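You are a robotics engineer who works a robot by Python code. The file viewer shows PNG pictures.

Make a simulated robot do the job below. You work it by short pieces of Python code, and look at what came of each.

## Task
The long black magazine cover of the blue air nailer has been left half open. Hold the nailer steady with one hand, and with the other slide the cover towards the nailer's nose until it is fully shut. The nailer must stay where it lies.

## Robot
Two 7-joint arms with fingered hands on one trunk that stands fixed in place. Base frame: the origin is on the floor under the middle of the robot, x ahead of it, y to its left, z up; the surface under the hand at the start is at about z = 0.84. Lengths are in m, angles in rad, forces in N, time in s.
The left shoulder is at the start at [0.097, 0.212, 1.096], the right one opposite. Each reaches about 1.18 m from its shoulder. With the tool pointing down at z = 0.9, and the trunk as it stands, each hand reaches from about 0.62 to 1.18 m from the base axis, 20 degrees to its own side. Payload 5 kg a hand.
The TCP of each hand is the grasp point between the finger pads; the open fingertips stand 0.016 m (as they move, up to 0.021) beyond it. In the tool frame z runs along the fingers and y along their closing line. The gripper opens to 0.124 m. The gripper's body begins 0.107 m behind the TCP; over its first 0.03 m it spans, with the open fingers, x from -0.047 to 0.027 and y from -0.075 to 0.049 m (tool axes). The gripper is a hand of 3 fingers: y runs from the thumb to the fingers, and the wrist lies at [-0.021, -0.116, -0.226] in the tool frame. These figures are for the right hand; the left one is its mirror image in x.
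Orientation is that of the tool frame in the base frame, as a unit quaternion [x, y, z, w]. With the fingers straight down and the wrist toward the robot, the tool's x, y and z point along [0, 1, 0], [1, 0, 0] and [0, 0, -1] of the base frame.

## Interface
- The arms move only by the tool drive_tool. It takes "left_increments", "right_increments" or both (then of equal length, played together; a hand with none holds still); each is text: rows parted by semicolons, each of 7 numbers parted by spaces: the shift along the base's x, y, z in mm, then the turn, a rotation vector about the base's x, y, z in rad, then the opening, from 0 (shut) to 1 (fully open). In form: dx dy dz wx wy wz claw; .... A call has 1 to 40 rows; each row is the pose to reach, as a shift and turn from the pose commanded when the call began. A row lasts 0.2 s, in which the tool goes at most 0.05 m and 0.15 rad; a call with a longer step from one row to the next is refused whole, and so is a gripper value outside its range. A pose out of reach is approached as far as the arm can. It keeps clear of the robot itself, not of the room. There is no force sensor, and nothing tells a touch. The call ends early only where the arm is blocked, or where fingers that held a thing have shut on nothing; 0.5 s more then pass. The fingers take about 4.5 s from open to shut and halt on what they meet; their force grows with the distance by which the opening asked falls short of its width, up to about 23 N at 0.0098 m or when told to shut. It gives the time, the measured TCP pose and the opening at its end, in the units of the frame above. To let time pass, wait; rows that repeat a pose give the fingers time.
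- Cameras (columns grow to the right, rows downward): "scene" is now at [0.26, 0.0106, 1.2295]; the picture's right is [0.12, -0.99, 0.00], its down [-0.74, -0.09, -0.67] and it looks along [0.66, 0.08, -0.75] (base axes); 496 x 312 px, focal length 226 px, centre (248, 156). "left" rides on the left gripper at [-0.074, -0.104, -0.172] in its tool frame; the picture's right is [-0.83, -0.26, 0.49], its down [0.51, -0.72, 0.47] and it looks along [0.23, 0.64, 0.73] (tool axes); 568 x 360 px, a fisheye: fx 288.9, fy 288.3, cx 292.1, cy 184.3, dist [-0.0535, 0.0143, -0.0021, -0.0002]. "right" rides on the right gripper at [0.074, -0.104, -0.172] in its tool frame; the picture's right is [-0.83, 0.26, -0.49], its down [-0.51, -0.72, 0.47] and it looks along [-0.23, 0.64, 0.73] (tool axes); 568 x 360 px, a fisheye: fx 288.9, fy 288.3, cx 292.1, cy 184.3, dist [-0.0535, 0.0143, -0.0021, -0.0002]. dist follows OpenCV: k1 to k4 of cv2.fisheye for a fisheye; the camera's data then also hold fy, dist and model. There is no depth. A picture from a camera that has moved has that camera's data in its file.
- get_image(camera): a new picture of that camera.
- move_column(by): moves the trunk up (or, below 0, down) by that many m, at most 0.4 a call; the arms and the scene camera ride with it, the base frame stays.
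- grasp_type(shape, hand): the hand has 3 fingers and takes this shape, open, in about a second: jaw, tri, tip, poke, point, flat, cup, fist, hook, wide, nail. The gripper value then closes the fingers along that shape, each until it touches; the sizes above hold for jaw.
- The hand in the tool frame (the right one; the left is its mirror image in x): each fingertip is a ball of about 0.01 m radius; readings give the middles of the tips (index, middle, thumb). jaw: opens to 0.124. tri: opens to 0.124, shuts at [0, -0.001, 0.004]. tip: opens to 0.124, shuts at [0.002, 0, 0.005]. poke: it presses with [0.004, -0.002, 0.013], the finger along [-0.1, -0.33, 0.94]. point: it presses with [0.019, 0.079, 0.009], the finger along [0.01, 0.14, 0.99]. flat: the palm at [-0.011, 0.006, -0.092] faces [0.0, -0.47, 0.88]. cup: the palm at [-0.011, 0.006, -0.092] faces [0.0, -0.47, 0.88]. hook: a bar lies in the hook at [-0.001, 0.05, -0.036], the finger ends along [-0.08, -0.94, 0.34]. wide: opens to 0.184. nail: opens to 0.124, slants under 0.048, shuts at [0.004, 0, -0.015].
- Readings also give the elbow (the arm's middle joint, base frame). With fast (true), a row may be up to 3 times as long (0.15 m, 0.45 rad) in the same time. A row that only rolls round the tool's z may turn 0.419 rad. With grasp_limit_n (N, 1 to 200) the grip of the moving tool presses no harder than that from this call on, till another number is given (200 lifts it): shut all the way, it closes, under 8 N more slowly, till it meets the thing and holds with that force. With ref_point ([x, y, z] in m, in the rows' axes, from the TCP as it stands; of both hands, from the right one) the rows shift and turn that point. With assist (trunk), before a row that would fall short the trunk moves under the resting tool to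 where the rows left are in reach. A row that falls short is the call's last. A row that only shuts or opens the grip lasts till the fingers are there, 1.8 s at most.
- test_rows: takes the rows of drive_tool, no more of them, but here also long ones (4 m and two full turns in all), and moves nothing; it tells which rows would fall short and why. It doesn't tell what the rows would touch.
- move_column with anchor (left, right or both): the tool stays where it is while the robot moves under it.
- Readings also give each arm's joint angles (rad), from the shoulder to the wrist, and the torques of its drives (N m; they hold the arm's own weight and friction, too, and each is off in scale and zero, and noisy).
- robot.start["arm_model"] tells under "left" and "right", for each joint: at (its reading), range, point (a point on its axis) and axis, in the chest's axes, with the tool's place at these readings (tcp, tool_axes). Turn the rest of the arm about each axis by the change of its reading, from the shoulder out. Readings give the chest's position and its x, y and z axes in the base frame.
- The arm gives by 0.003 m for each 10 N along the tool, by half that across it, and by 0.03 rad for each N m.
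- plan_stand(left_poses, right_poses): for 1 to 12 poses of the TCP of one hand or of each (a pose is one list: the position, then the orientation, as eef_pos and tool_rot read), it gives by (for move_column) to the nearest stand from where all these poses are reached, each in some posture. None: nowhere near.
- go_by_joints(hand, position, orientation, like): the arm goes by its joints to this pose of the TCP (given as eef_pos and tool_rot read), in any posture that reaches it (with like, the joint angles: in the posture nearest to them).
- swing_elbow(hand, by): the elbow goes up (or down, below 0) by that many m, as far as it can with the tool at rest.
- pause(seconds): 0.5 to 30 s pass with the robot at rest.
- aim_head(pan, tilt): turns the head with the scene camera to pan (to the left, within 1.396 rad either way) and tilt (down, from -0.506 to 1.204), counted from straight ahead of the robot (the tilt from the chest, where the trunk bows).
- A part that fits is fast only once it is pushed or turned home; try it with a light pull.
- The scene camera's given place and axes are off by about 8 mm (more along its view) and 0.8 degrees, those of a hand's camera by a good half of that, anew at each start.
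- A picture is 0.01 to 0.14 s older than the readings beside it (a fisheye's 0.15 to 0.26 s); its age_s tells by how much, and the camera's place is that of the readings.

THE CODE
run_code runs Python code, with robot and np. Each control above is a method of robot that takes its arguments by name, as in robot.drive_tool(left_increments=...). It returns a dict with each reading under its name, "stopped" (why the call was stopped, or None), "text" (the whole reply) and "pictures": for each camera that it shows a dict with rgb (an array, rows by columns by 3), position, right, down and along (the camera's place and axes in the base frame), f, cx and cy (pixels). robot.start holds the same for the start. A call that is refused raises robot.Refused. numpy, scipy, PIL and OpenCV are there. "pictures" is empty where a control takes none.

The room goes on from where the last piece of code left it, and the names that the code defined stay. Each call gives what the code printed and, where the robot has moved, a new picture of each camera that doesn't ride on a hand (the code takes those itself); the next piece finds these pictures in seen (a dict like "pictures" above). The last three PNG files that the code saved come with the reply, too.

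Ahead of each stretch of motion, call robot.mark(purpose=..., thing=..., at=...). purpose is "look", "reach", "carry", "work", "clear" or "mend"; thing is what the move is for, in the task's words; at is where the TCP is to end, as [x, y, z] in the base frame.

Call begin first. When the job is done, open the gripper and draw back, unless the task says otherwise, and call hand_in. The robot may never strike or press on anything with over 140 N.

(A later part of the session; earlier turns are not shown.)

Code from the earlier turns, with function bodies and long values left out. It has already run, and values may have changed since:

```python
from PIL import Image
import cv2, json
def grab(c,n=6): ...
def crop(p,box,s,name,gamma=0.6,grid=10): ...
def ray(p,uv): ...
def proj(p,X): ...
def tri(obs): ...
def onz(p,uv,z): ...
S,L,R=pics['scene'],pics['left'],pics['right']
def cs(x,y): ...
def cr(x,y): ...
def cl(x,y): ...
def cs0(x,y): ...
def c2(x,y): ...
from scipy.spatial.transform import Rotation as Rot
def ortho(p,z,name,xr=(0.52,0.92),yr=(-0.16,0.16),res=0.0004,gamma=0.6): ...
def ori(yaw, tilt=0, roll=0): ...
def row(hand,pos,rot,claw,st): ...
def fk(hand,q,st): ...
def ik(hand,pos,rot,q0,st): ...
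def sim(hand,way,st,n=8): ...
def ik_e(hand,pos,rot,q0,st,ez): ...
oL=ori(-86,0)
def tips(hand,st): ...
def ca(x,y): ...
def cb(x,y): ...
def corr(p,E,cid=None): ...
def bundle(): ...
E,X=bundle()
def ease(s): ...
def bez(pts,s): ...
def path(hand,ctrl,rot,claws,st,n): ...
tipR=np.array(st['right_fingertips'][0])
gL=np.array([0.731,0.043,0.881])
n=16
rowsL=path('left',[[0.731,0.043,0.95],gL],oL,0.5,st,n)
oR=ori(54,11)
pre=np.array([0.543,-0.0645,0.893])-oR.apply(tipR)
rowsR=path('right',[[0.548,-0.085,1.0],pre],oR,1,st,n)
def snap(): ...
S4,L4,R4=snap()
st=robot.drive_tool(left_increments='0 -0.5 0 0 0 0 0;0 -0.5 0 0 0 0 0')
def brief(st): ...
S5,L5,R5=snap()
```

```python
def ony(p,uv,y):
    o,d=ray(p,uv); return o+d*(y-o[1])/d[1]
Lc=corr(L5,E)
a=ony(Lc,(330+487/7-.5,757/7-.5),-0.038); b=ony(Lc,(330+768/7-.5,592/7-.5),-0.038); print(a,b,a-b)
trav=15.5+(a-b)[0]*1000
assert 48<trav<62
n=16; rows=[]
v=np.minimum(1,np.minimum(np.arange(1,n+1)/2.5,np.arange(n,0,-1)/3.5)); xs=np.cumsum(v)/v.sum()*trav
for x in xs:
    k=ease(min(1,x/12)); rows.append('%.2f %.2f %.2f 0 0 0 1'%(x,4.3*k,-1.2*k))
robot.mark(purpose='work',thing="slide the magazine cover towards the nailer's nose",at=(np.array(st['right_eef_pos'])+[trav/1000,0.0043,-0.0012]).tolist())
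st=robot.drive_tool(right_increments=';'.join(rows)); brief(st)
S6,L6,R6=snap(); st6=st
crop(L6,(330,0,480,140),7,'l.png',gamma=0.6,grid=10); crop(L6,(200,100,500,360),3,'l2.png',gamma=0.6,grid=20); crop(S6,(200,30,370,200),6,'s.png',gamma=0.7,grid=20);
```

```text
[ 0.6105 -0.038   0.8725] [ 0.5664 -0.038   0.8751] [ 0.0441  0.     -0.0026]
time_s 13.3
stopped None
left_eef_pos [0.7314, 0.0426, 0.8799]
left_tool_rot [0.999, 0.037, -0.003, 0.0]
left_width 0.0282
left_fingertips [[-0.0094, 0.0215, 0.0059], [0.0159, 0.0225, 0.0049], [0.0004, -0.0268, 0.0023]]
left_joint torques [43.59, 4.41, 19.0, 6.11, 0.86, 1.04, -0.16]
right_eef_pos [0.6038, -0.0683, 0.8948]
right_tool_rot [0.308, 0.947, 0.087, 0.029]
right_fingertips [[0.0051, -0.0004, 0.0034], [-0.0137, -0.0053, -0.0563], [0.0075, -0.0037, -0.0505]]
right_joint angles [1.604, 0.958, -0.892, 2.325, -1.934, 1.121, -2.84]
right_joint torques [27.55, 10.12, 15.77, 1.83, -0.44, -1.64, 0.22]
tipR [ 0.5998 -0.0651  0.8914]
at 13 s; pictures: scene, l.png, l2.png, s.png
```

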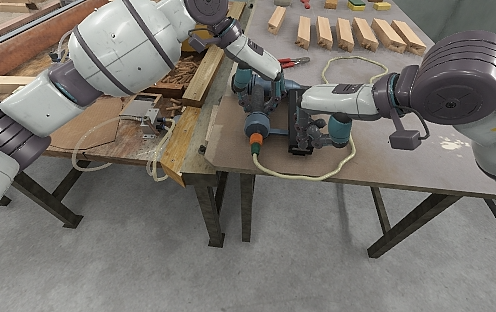

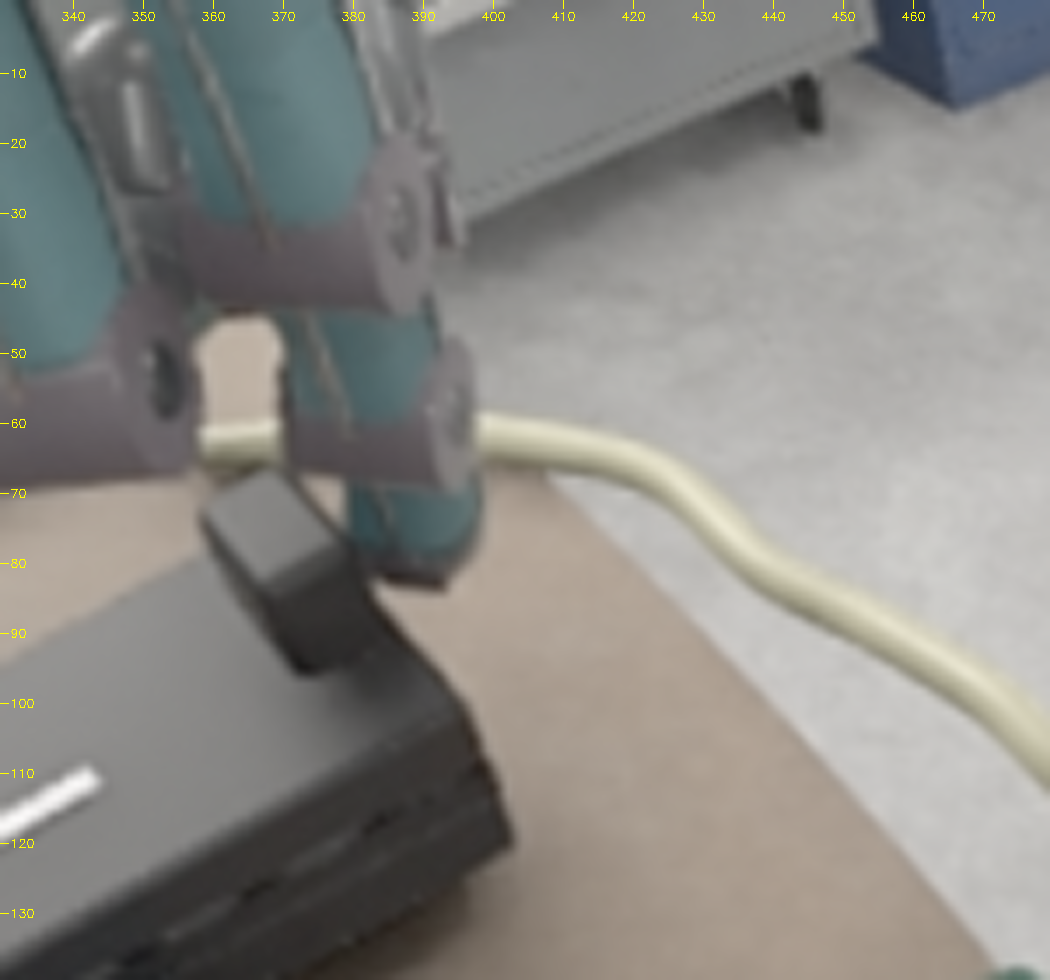

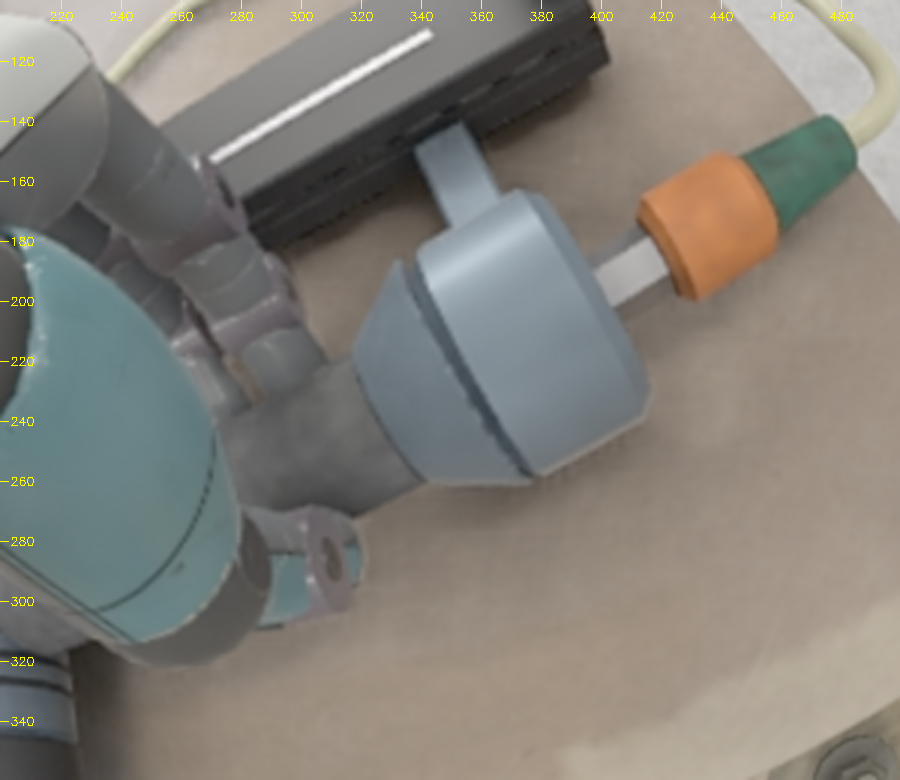

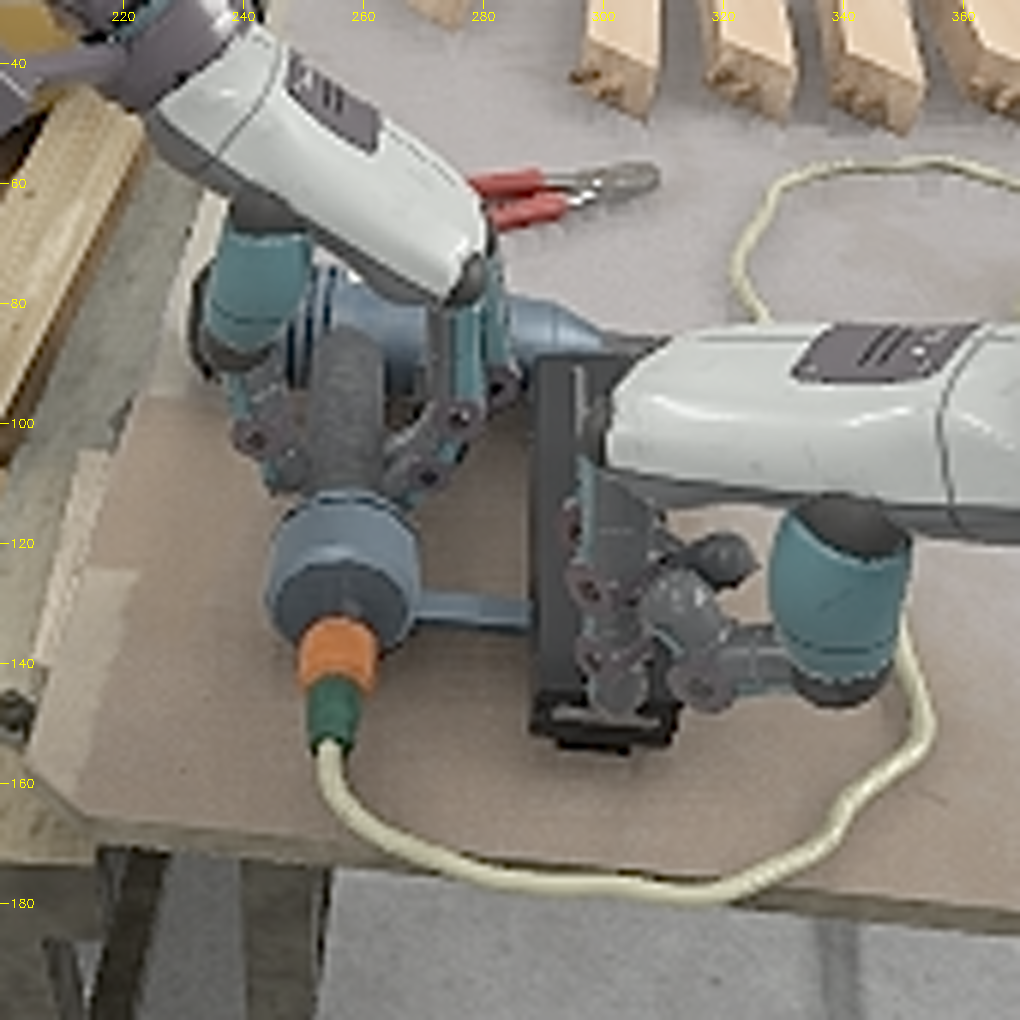

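```python
def shift(pa,pb,uva,uvb,h=9):
    A=pa['rgb'].mean(2).astype(np.float32)**.6; B=pb['rgb'].mean(2).astype(np.float32)**.6
    a=cv2.getRectSubPix(A,(2*h+1,2*h+1),tuple(map(float,uva))); a=(a-a.mean())/a.std()
    best=None
    for step,rng in ((0.5,7),(0.1,0.5)):
        c=np.array(uvb,float) if best is None else best[1]
        for dx in np.arange(-rng,rng+1e-6,step):
            for dy in np.arange(-rng,rng+1e-6,step):
                b=cv2.getRectSubPix(B,(2*h+1,2*h+1),(float(c[0]+dx),float(c[1]+dy))); s=(a*(b-b.mean())/b.std()).mean()
                if best is None or s>best[0]: best=(s,c+[dx,dy])
    return best[1]
def travel(p,guess):
    pc=corr(p,E)
    s=shift(L5,p,(386,86),guess); m=shift(L5,p,(402,119.5),(402,119.5),7); m2=shift(L5,p,(346,145),(346,145),10)
    return s,m,m2,(ony(pc,s,-0.057)-ony(pc,m,-0.038))[0]*1000,(ony(pc,s,-0.057)-ony(pc,m2,-0.038))[0]*1000
print(travel(L5,(386,86))); print(travel(L6,(343,110.5)))
robot.mark(purpose='work',thing='press the magazine cover fully shut',at=(np.array(st['right_eef_pos'])+[0.004,0,0]).tolist())
st=robot.drive_tool(right_increments='1.5 0 0 0 0 0 1;3 0 0 0 0 0 1;4 0 0 0 0 0 1'); brief(st)
S7,L7,R7=snap(); st7=st
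print(travel(L7,(343,110.5)))
Image.fromarray(np.hstack([crop(p,(330,40,420,150),7,'l.png',gamma=0.5,grid=10) for p in (L6,L7)])).save('l.png'); crop(S7,(200,30,370,200),6,'s.png',gamma=0.7,grid=20); crop(R7,(200,120,400,340),4,'r.png',gamma=0.6,grid=20);
```

```text
(array([386.,  86.]), array([402. , 119.5]), array([346., 145.]), np.float64(-1.2506953927535758), np.float64(-57.51318614429157))
(array([342.9, 110.2]), array([402. , 119.6]), array([346.3, 145.6]), np.float64(43.34384833494098), np.float64(-12.904794924939456))
time_s 14.4
stopped None
left_eef_pos [0.7318, 0.0424, 0.88]
left_tool_rot [0.999, 0.038, -0.002, 0.0]
left_width 0.0281
left_fingertips [[-0.0094, 0.0215, 0.0059], [0.0159, 0.0225, 0.0049], [0.0004, -0.0268, 0.0023]]
left_joint torques [44.05, 4.04, 19.22, 7.35, 1.42, 0.6, -0.02]
right_eef_pos [0.6043, -0.0691, 0.8958]
right_tool_rot [0.307, 0.947, 0.088, 0.028]
right_fingertips [[0.0043, -0.0008, 0.003], [-0.0137, -0.0053, -0.0563], [0.0078, -0.0055, -0.0503]]
right_joint angles [1.604, 0.956, -0.892, 2.32, -1.93, 1.119, -2.847]
right_joint torques [29.46, 10.83, 16.38, -0.98, -1.69, -1.84, 0.04]
tipR [ 0.6007 -0.0668  0.8927]
(array([342.1, 110.3]), array([401. , 119.6]), array([345.6, 145.5]), np.float64(42.98049738383936), np.float64(-12.707961267201085))
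at 14 s; pictures: scene, l.png, s.png, r.png
```

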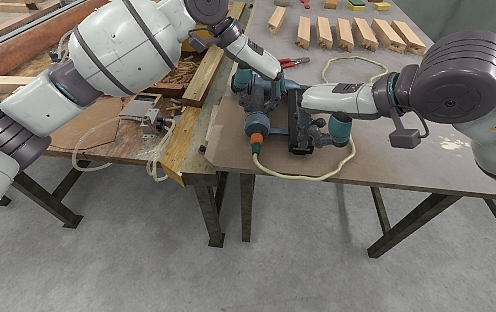

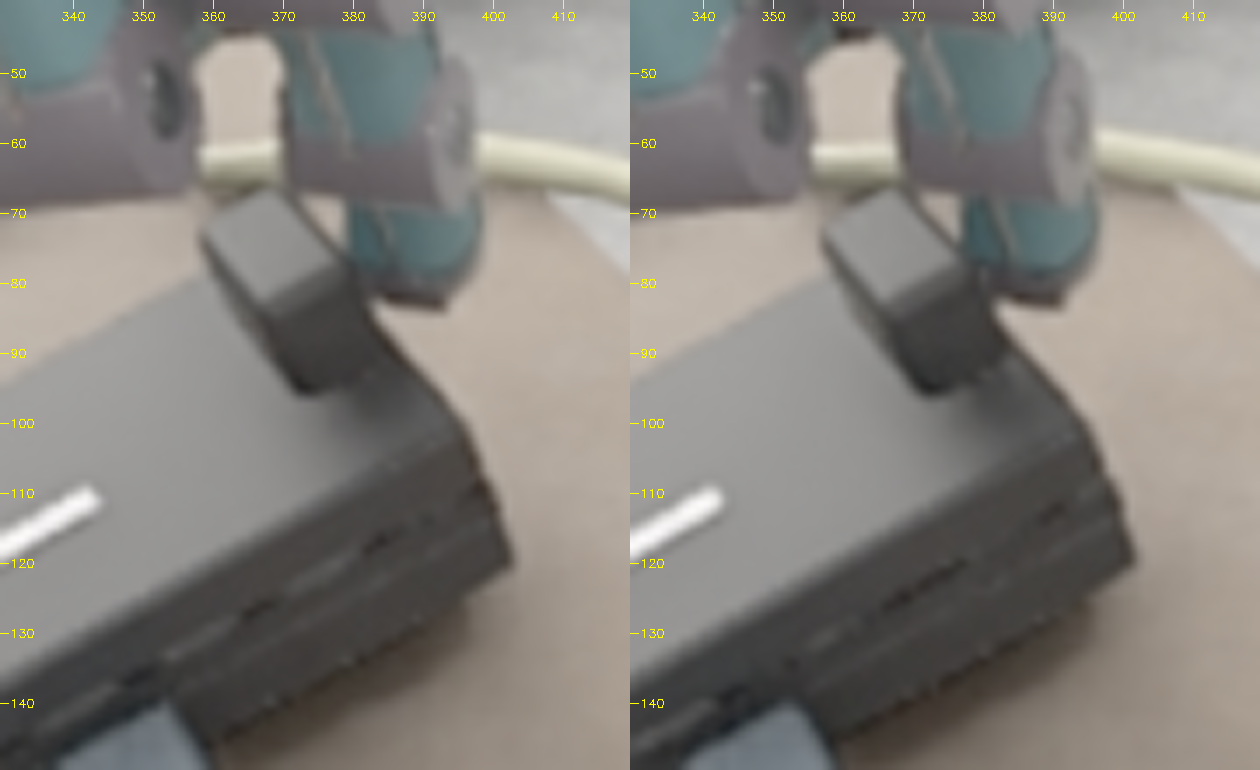

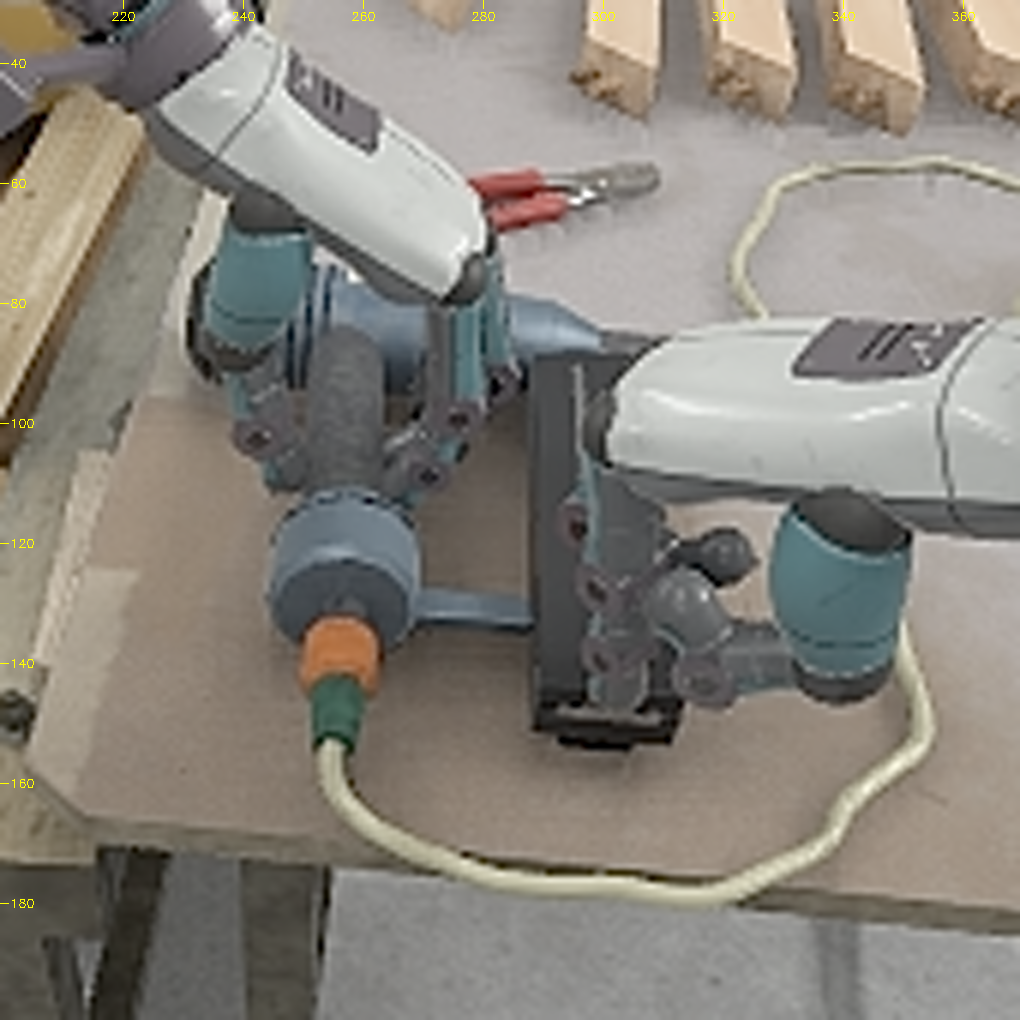

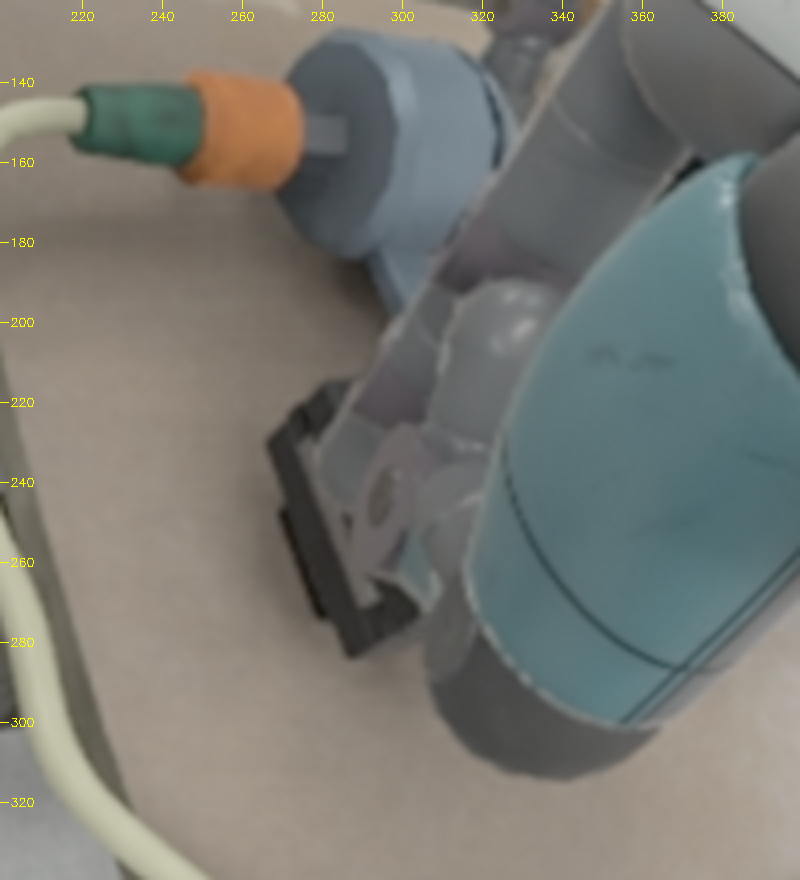

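```python
endR=np.array([0.575,-0.20,1.02])
rowsR=path('right',[[0.565,-0.072,0.905],endR],ori(45,8),1,st,9)
t=robot.test_rows(right_increments=';'.join(rowsR))['text']; print(t)
assert 'every row is in reach' in t
robot.mark(purpose='clear',thing='the magazine cover',at=endR.tolist())
st=robot.drive_tool(right_increments=';'.join(rowsR)); brief(st)
S8,L8,R8=snap()
print(travel(L8,(343,110.5)))
crop(L8,(300,40,440,170),7,'l.png',gamma=0.5,grid=10); crop(S8,(200,30,370,200),6,'s.png',gamma=0.6,grid=20); crop(R8,(180,60,420,300),4,'r.png',gamma=0.6,grid=20);
```

```text
every row is in reach
right fingertips at the last pose, as now bent (base frame): [[0.575, -0.196, 1.016], [0.578, -0.217, 1.074], [0.564, -0.202, 1.068]]
time_s 16.5
stopped None
left_eef_pos [0.7316, 0.0426, 0.88]
left_tool_rot [0.999, 0.038, -0.003, 0.0]
left_width 0.0279
left_fingertips [[-0.0094, 0.0215, 0.0059], [0.0159, 0.0225, 0.0049], [0.0004, -0.0268, 0.0023]]
left_joint torques [44.42, 3.99, 18.6, 6.91, 1.1, 0.93, -0.09]
right_eef_pos [0.5748, -0.1989, 1.0183]
right_tool_rot [0.383, 0.921, 0.067, 0.026]
right_fingertips [[0.0034, 0.0009, 0.0042], [-0.0137, -0.0053, -0.0563], [0.008, -0.0042, -0.0496]]
right_joint angles [1.721, 1.232, -0.684, 2.339, -1.59, 1.227, -2.854]
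right_joint torques [21.77, 10.5, 14.92, -2.27, -0.15, -1.35, 0.08]
tipR [ 0.5735 -0.1954  1.0143]
(array([342.5, 110.3]), array([401.4, 119.6]), array([345.9, 145.6]), np.float64(43.10258833183078), np.float64(-12.853369395726677))
at 17 s; pictures: scene, l.png, s.png, r.png
```

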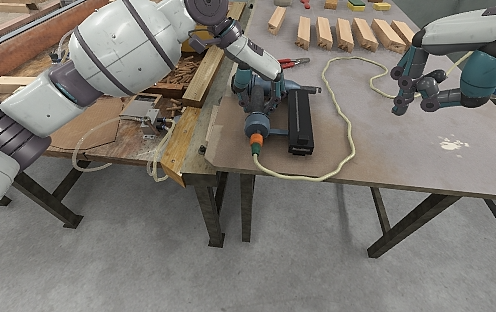

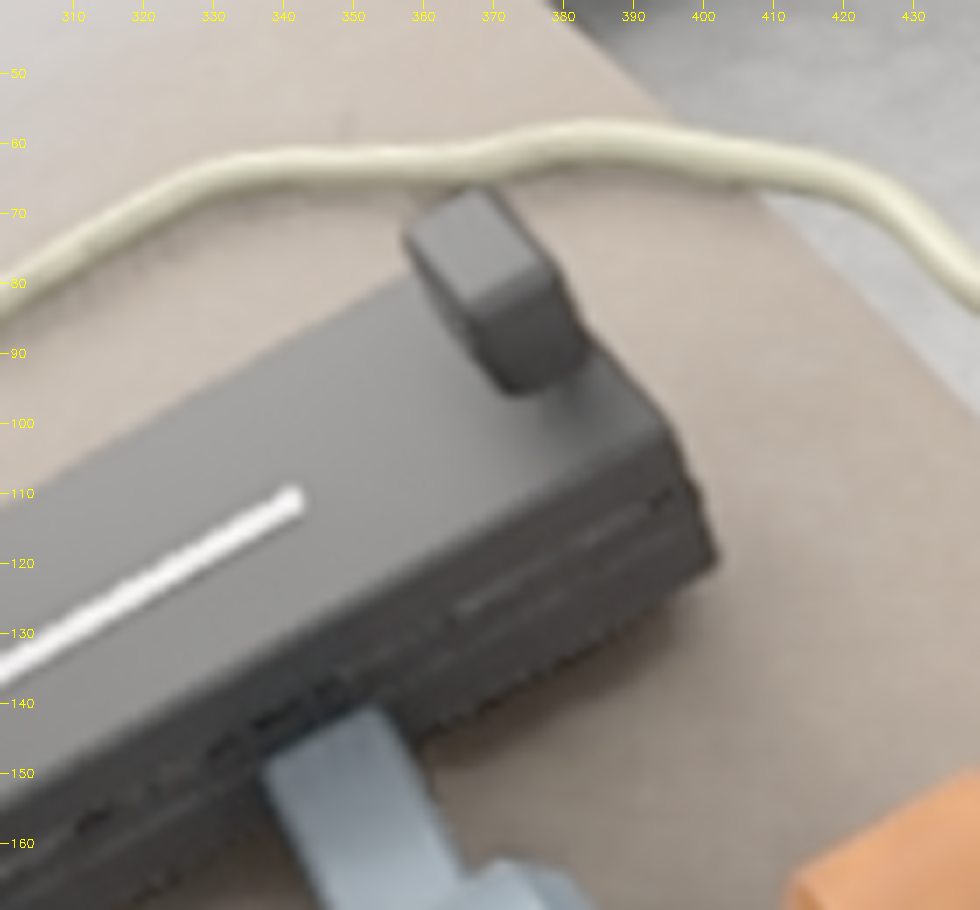

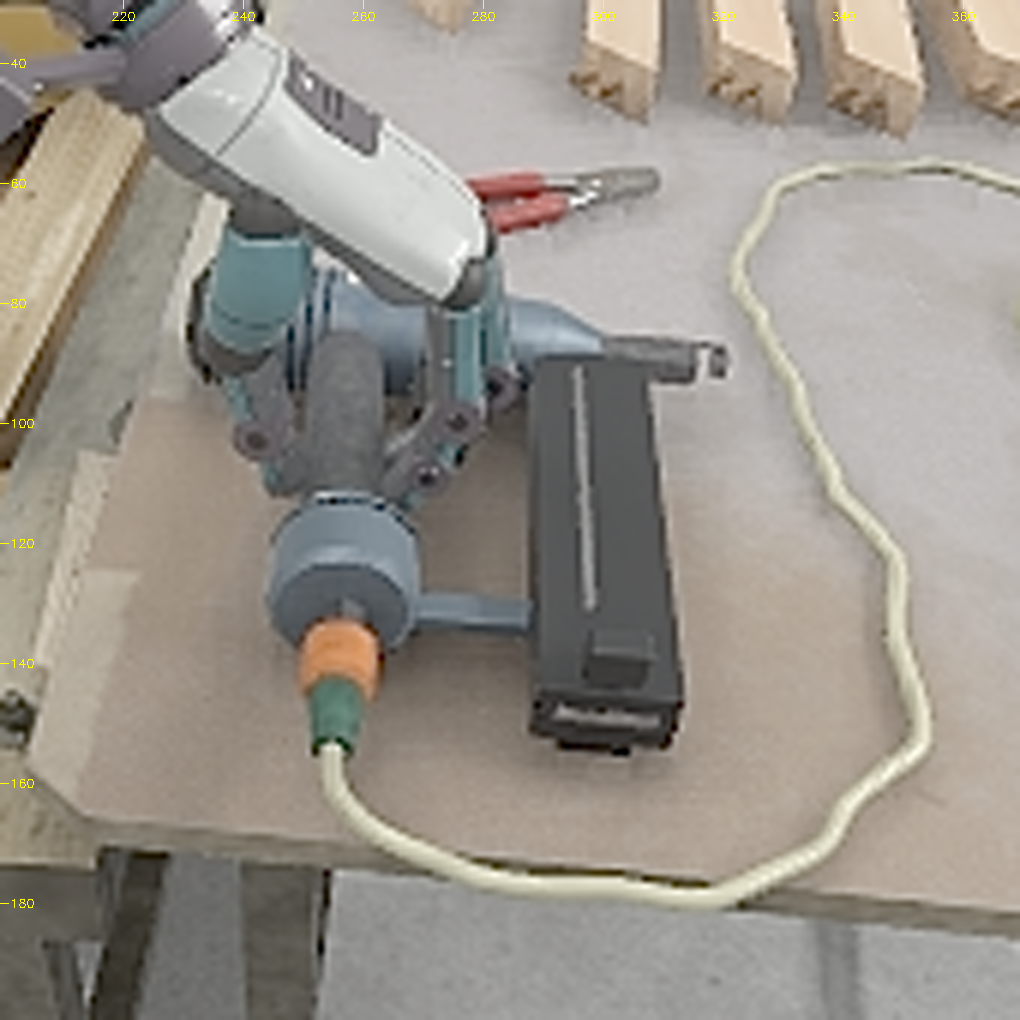

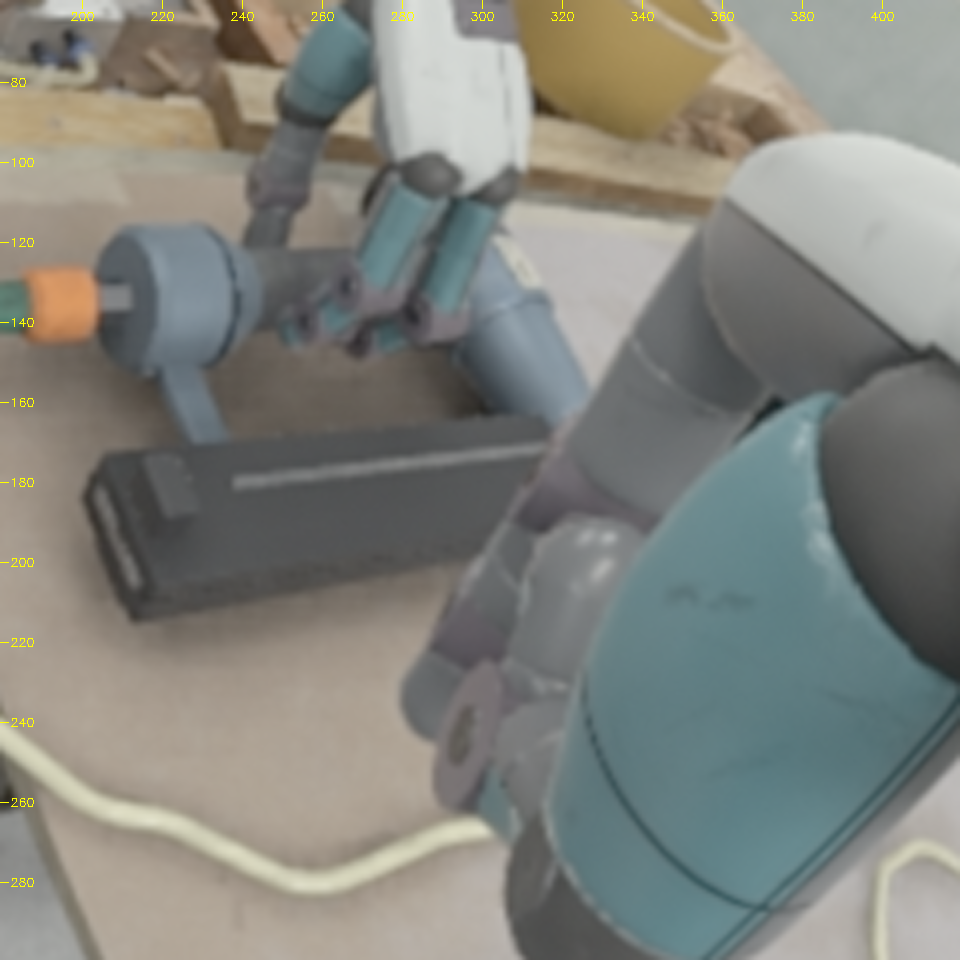

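```python
endL=np.array([0.725,0.11,1.03])
rowsL=['0 0 0 0 0 0 0.45']+path('left',[[0.7315,0.0425,0.98],endL],oL,[0.5,0.5,0.55,0.6,0.65,0.7,0.75,0.8,0.85,0.85],st,10)
t=robot.test_rows(left_increments=';'.join(rowsL))['text']; print(t)
assert 'every row is in reach' in t
robot.mark(purpose='clear',thing='the blue air nailer',at=endL.tolist())
st=robot.drive_tool(left_increments=';'.join(rowsL)); brief(st)
S9,L9,R9=snap()
Image.fromarray(np.hstack([crop(p,(215,45,365,195),5,'s.png',gamma=0.6,grid=20) for p in (S,S9)])).save('s.png')
crop(L9,(200,60,520,330),3,'l.png',gamma=0.6,grid=20);
```

```text
every row is in reach
left fingertips at the last pose, as now bent (base frame): [[0.717, 0.087, 1.025], [0.742, 0.089, 1.026], [0.723, 0.137, 1.027]]
time_s 20.1
stopped None
left_eef_pos [0.7231, 0.1082, 1.0308]
left_tool_rot [1.0, 0.031, -0.001, 0.001]
left_width 0.1052
left_fingertips [[-0.0091, 0.0626, 0.0047], [0.0157, 0.0615, 0.0045], [-0.0002, -0.0624, 0.0026]]
left_joint torques [45.12, 3.0, 18.24, 3.58, 0.83, 1.15, -0.09]
right_eef_pos [0.5749, -0.1987, 1.0181]
right_tool_rot [0.381, 0.922, 0.068, 0.027]
right_fingertips [[0.0034, 0.0009, 0.0042], [-0.0137, -0.0053, -0.0563], [0.008, -0.0042, -0.0496]]
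right_joint angles [1.721, 1.232, -0.686, 2.339, -1.592, 1.229, -2.854]
right_joint torques [23.55, 11.65, 14.66, -2.11, -0.13, -1.23, 0.21]
tipR [ 0.5735 -0.1952  1.0141]
at 20 s; pictures: scene, s.png, l.png
```

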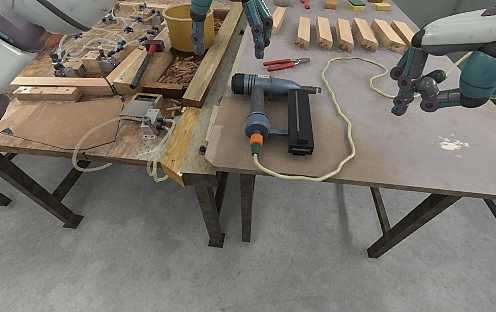

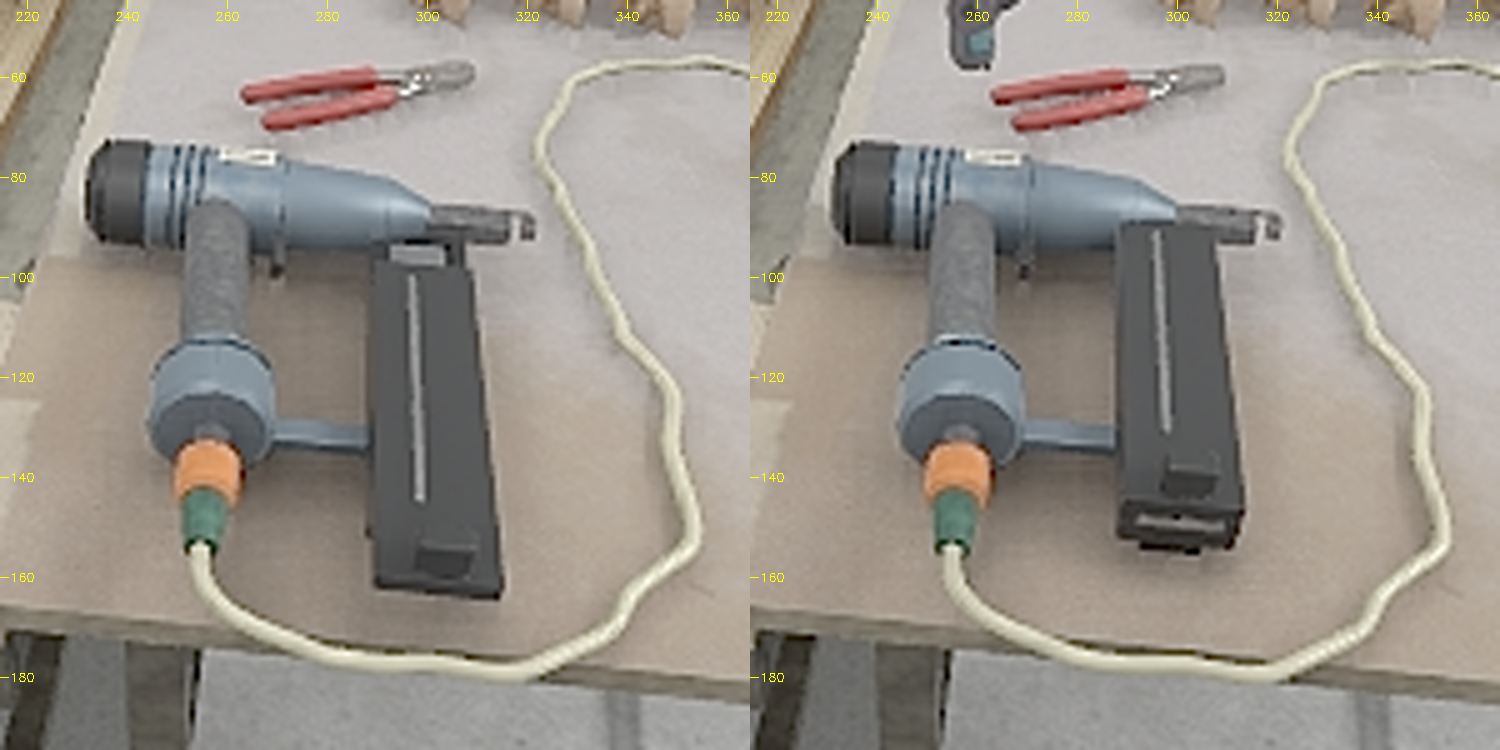

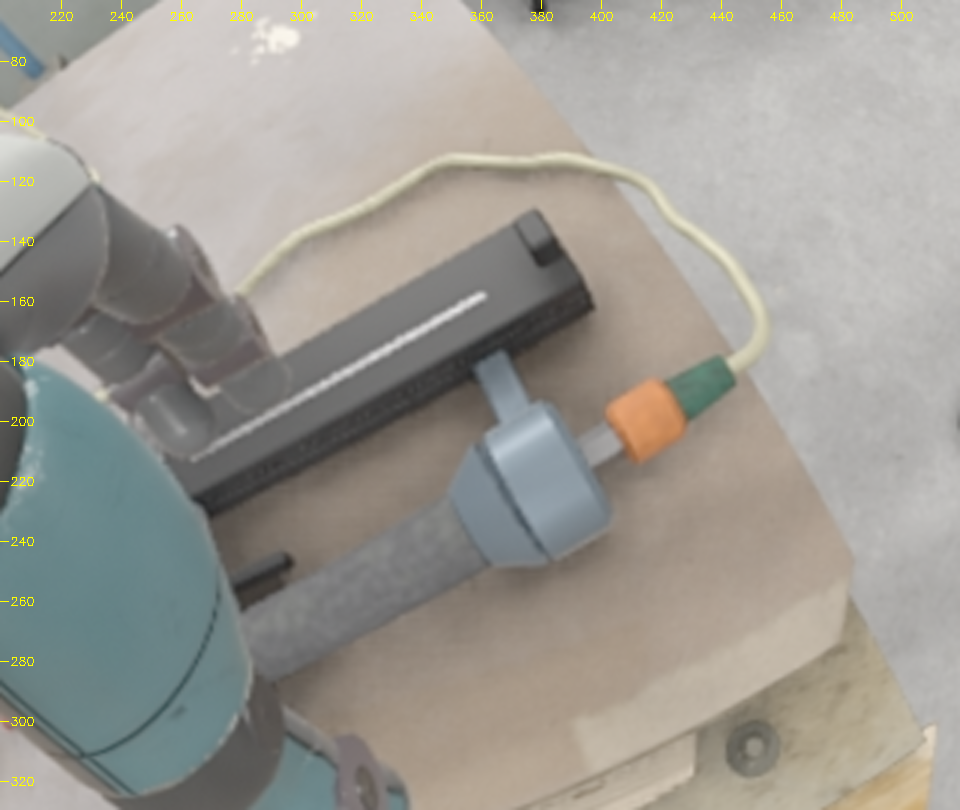

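Request:
hand_in()

```text
Handed in.
```

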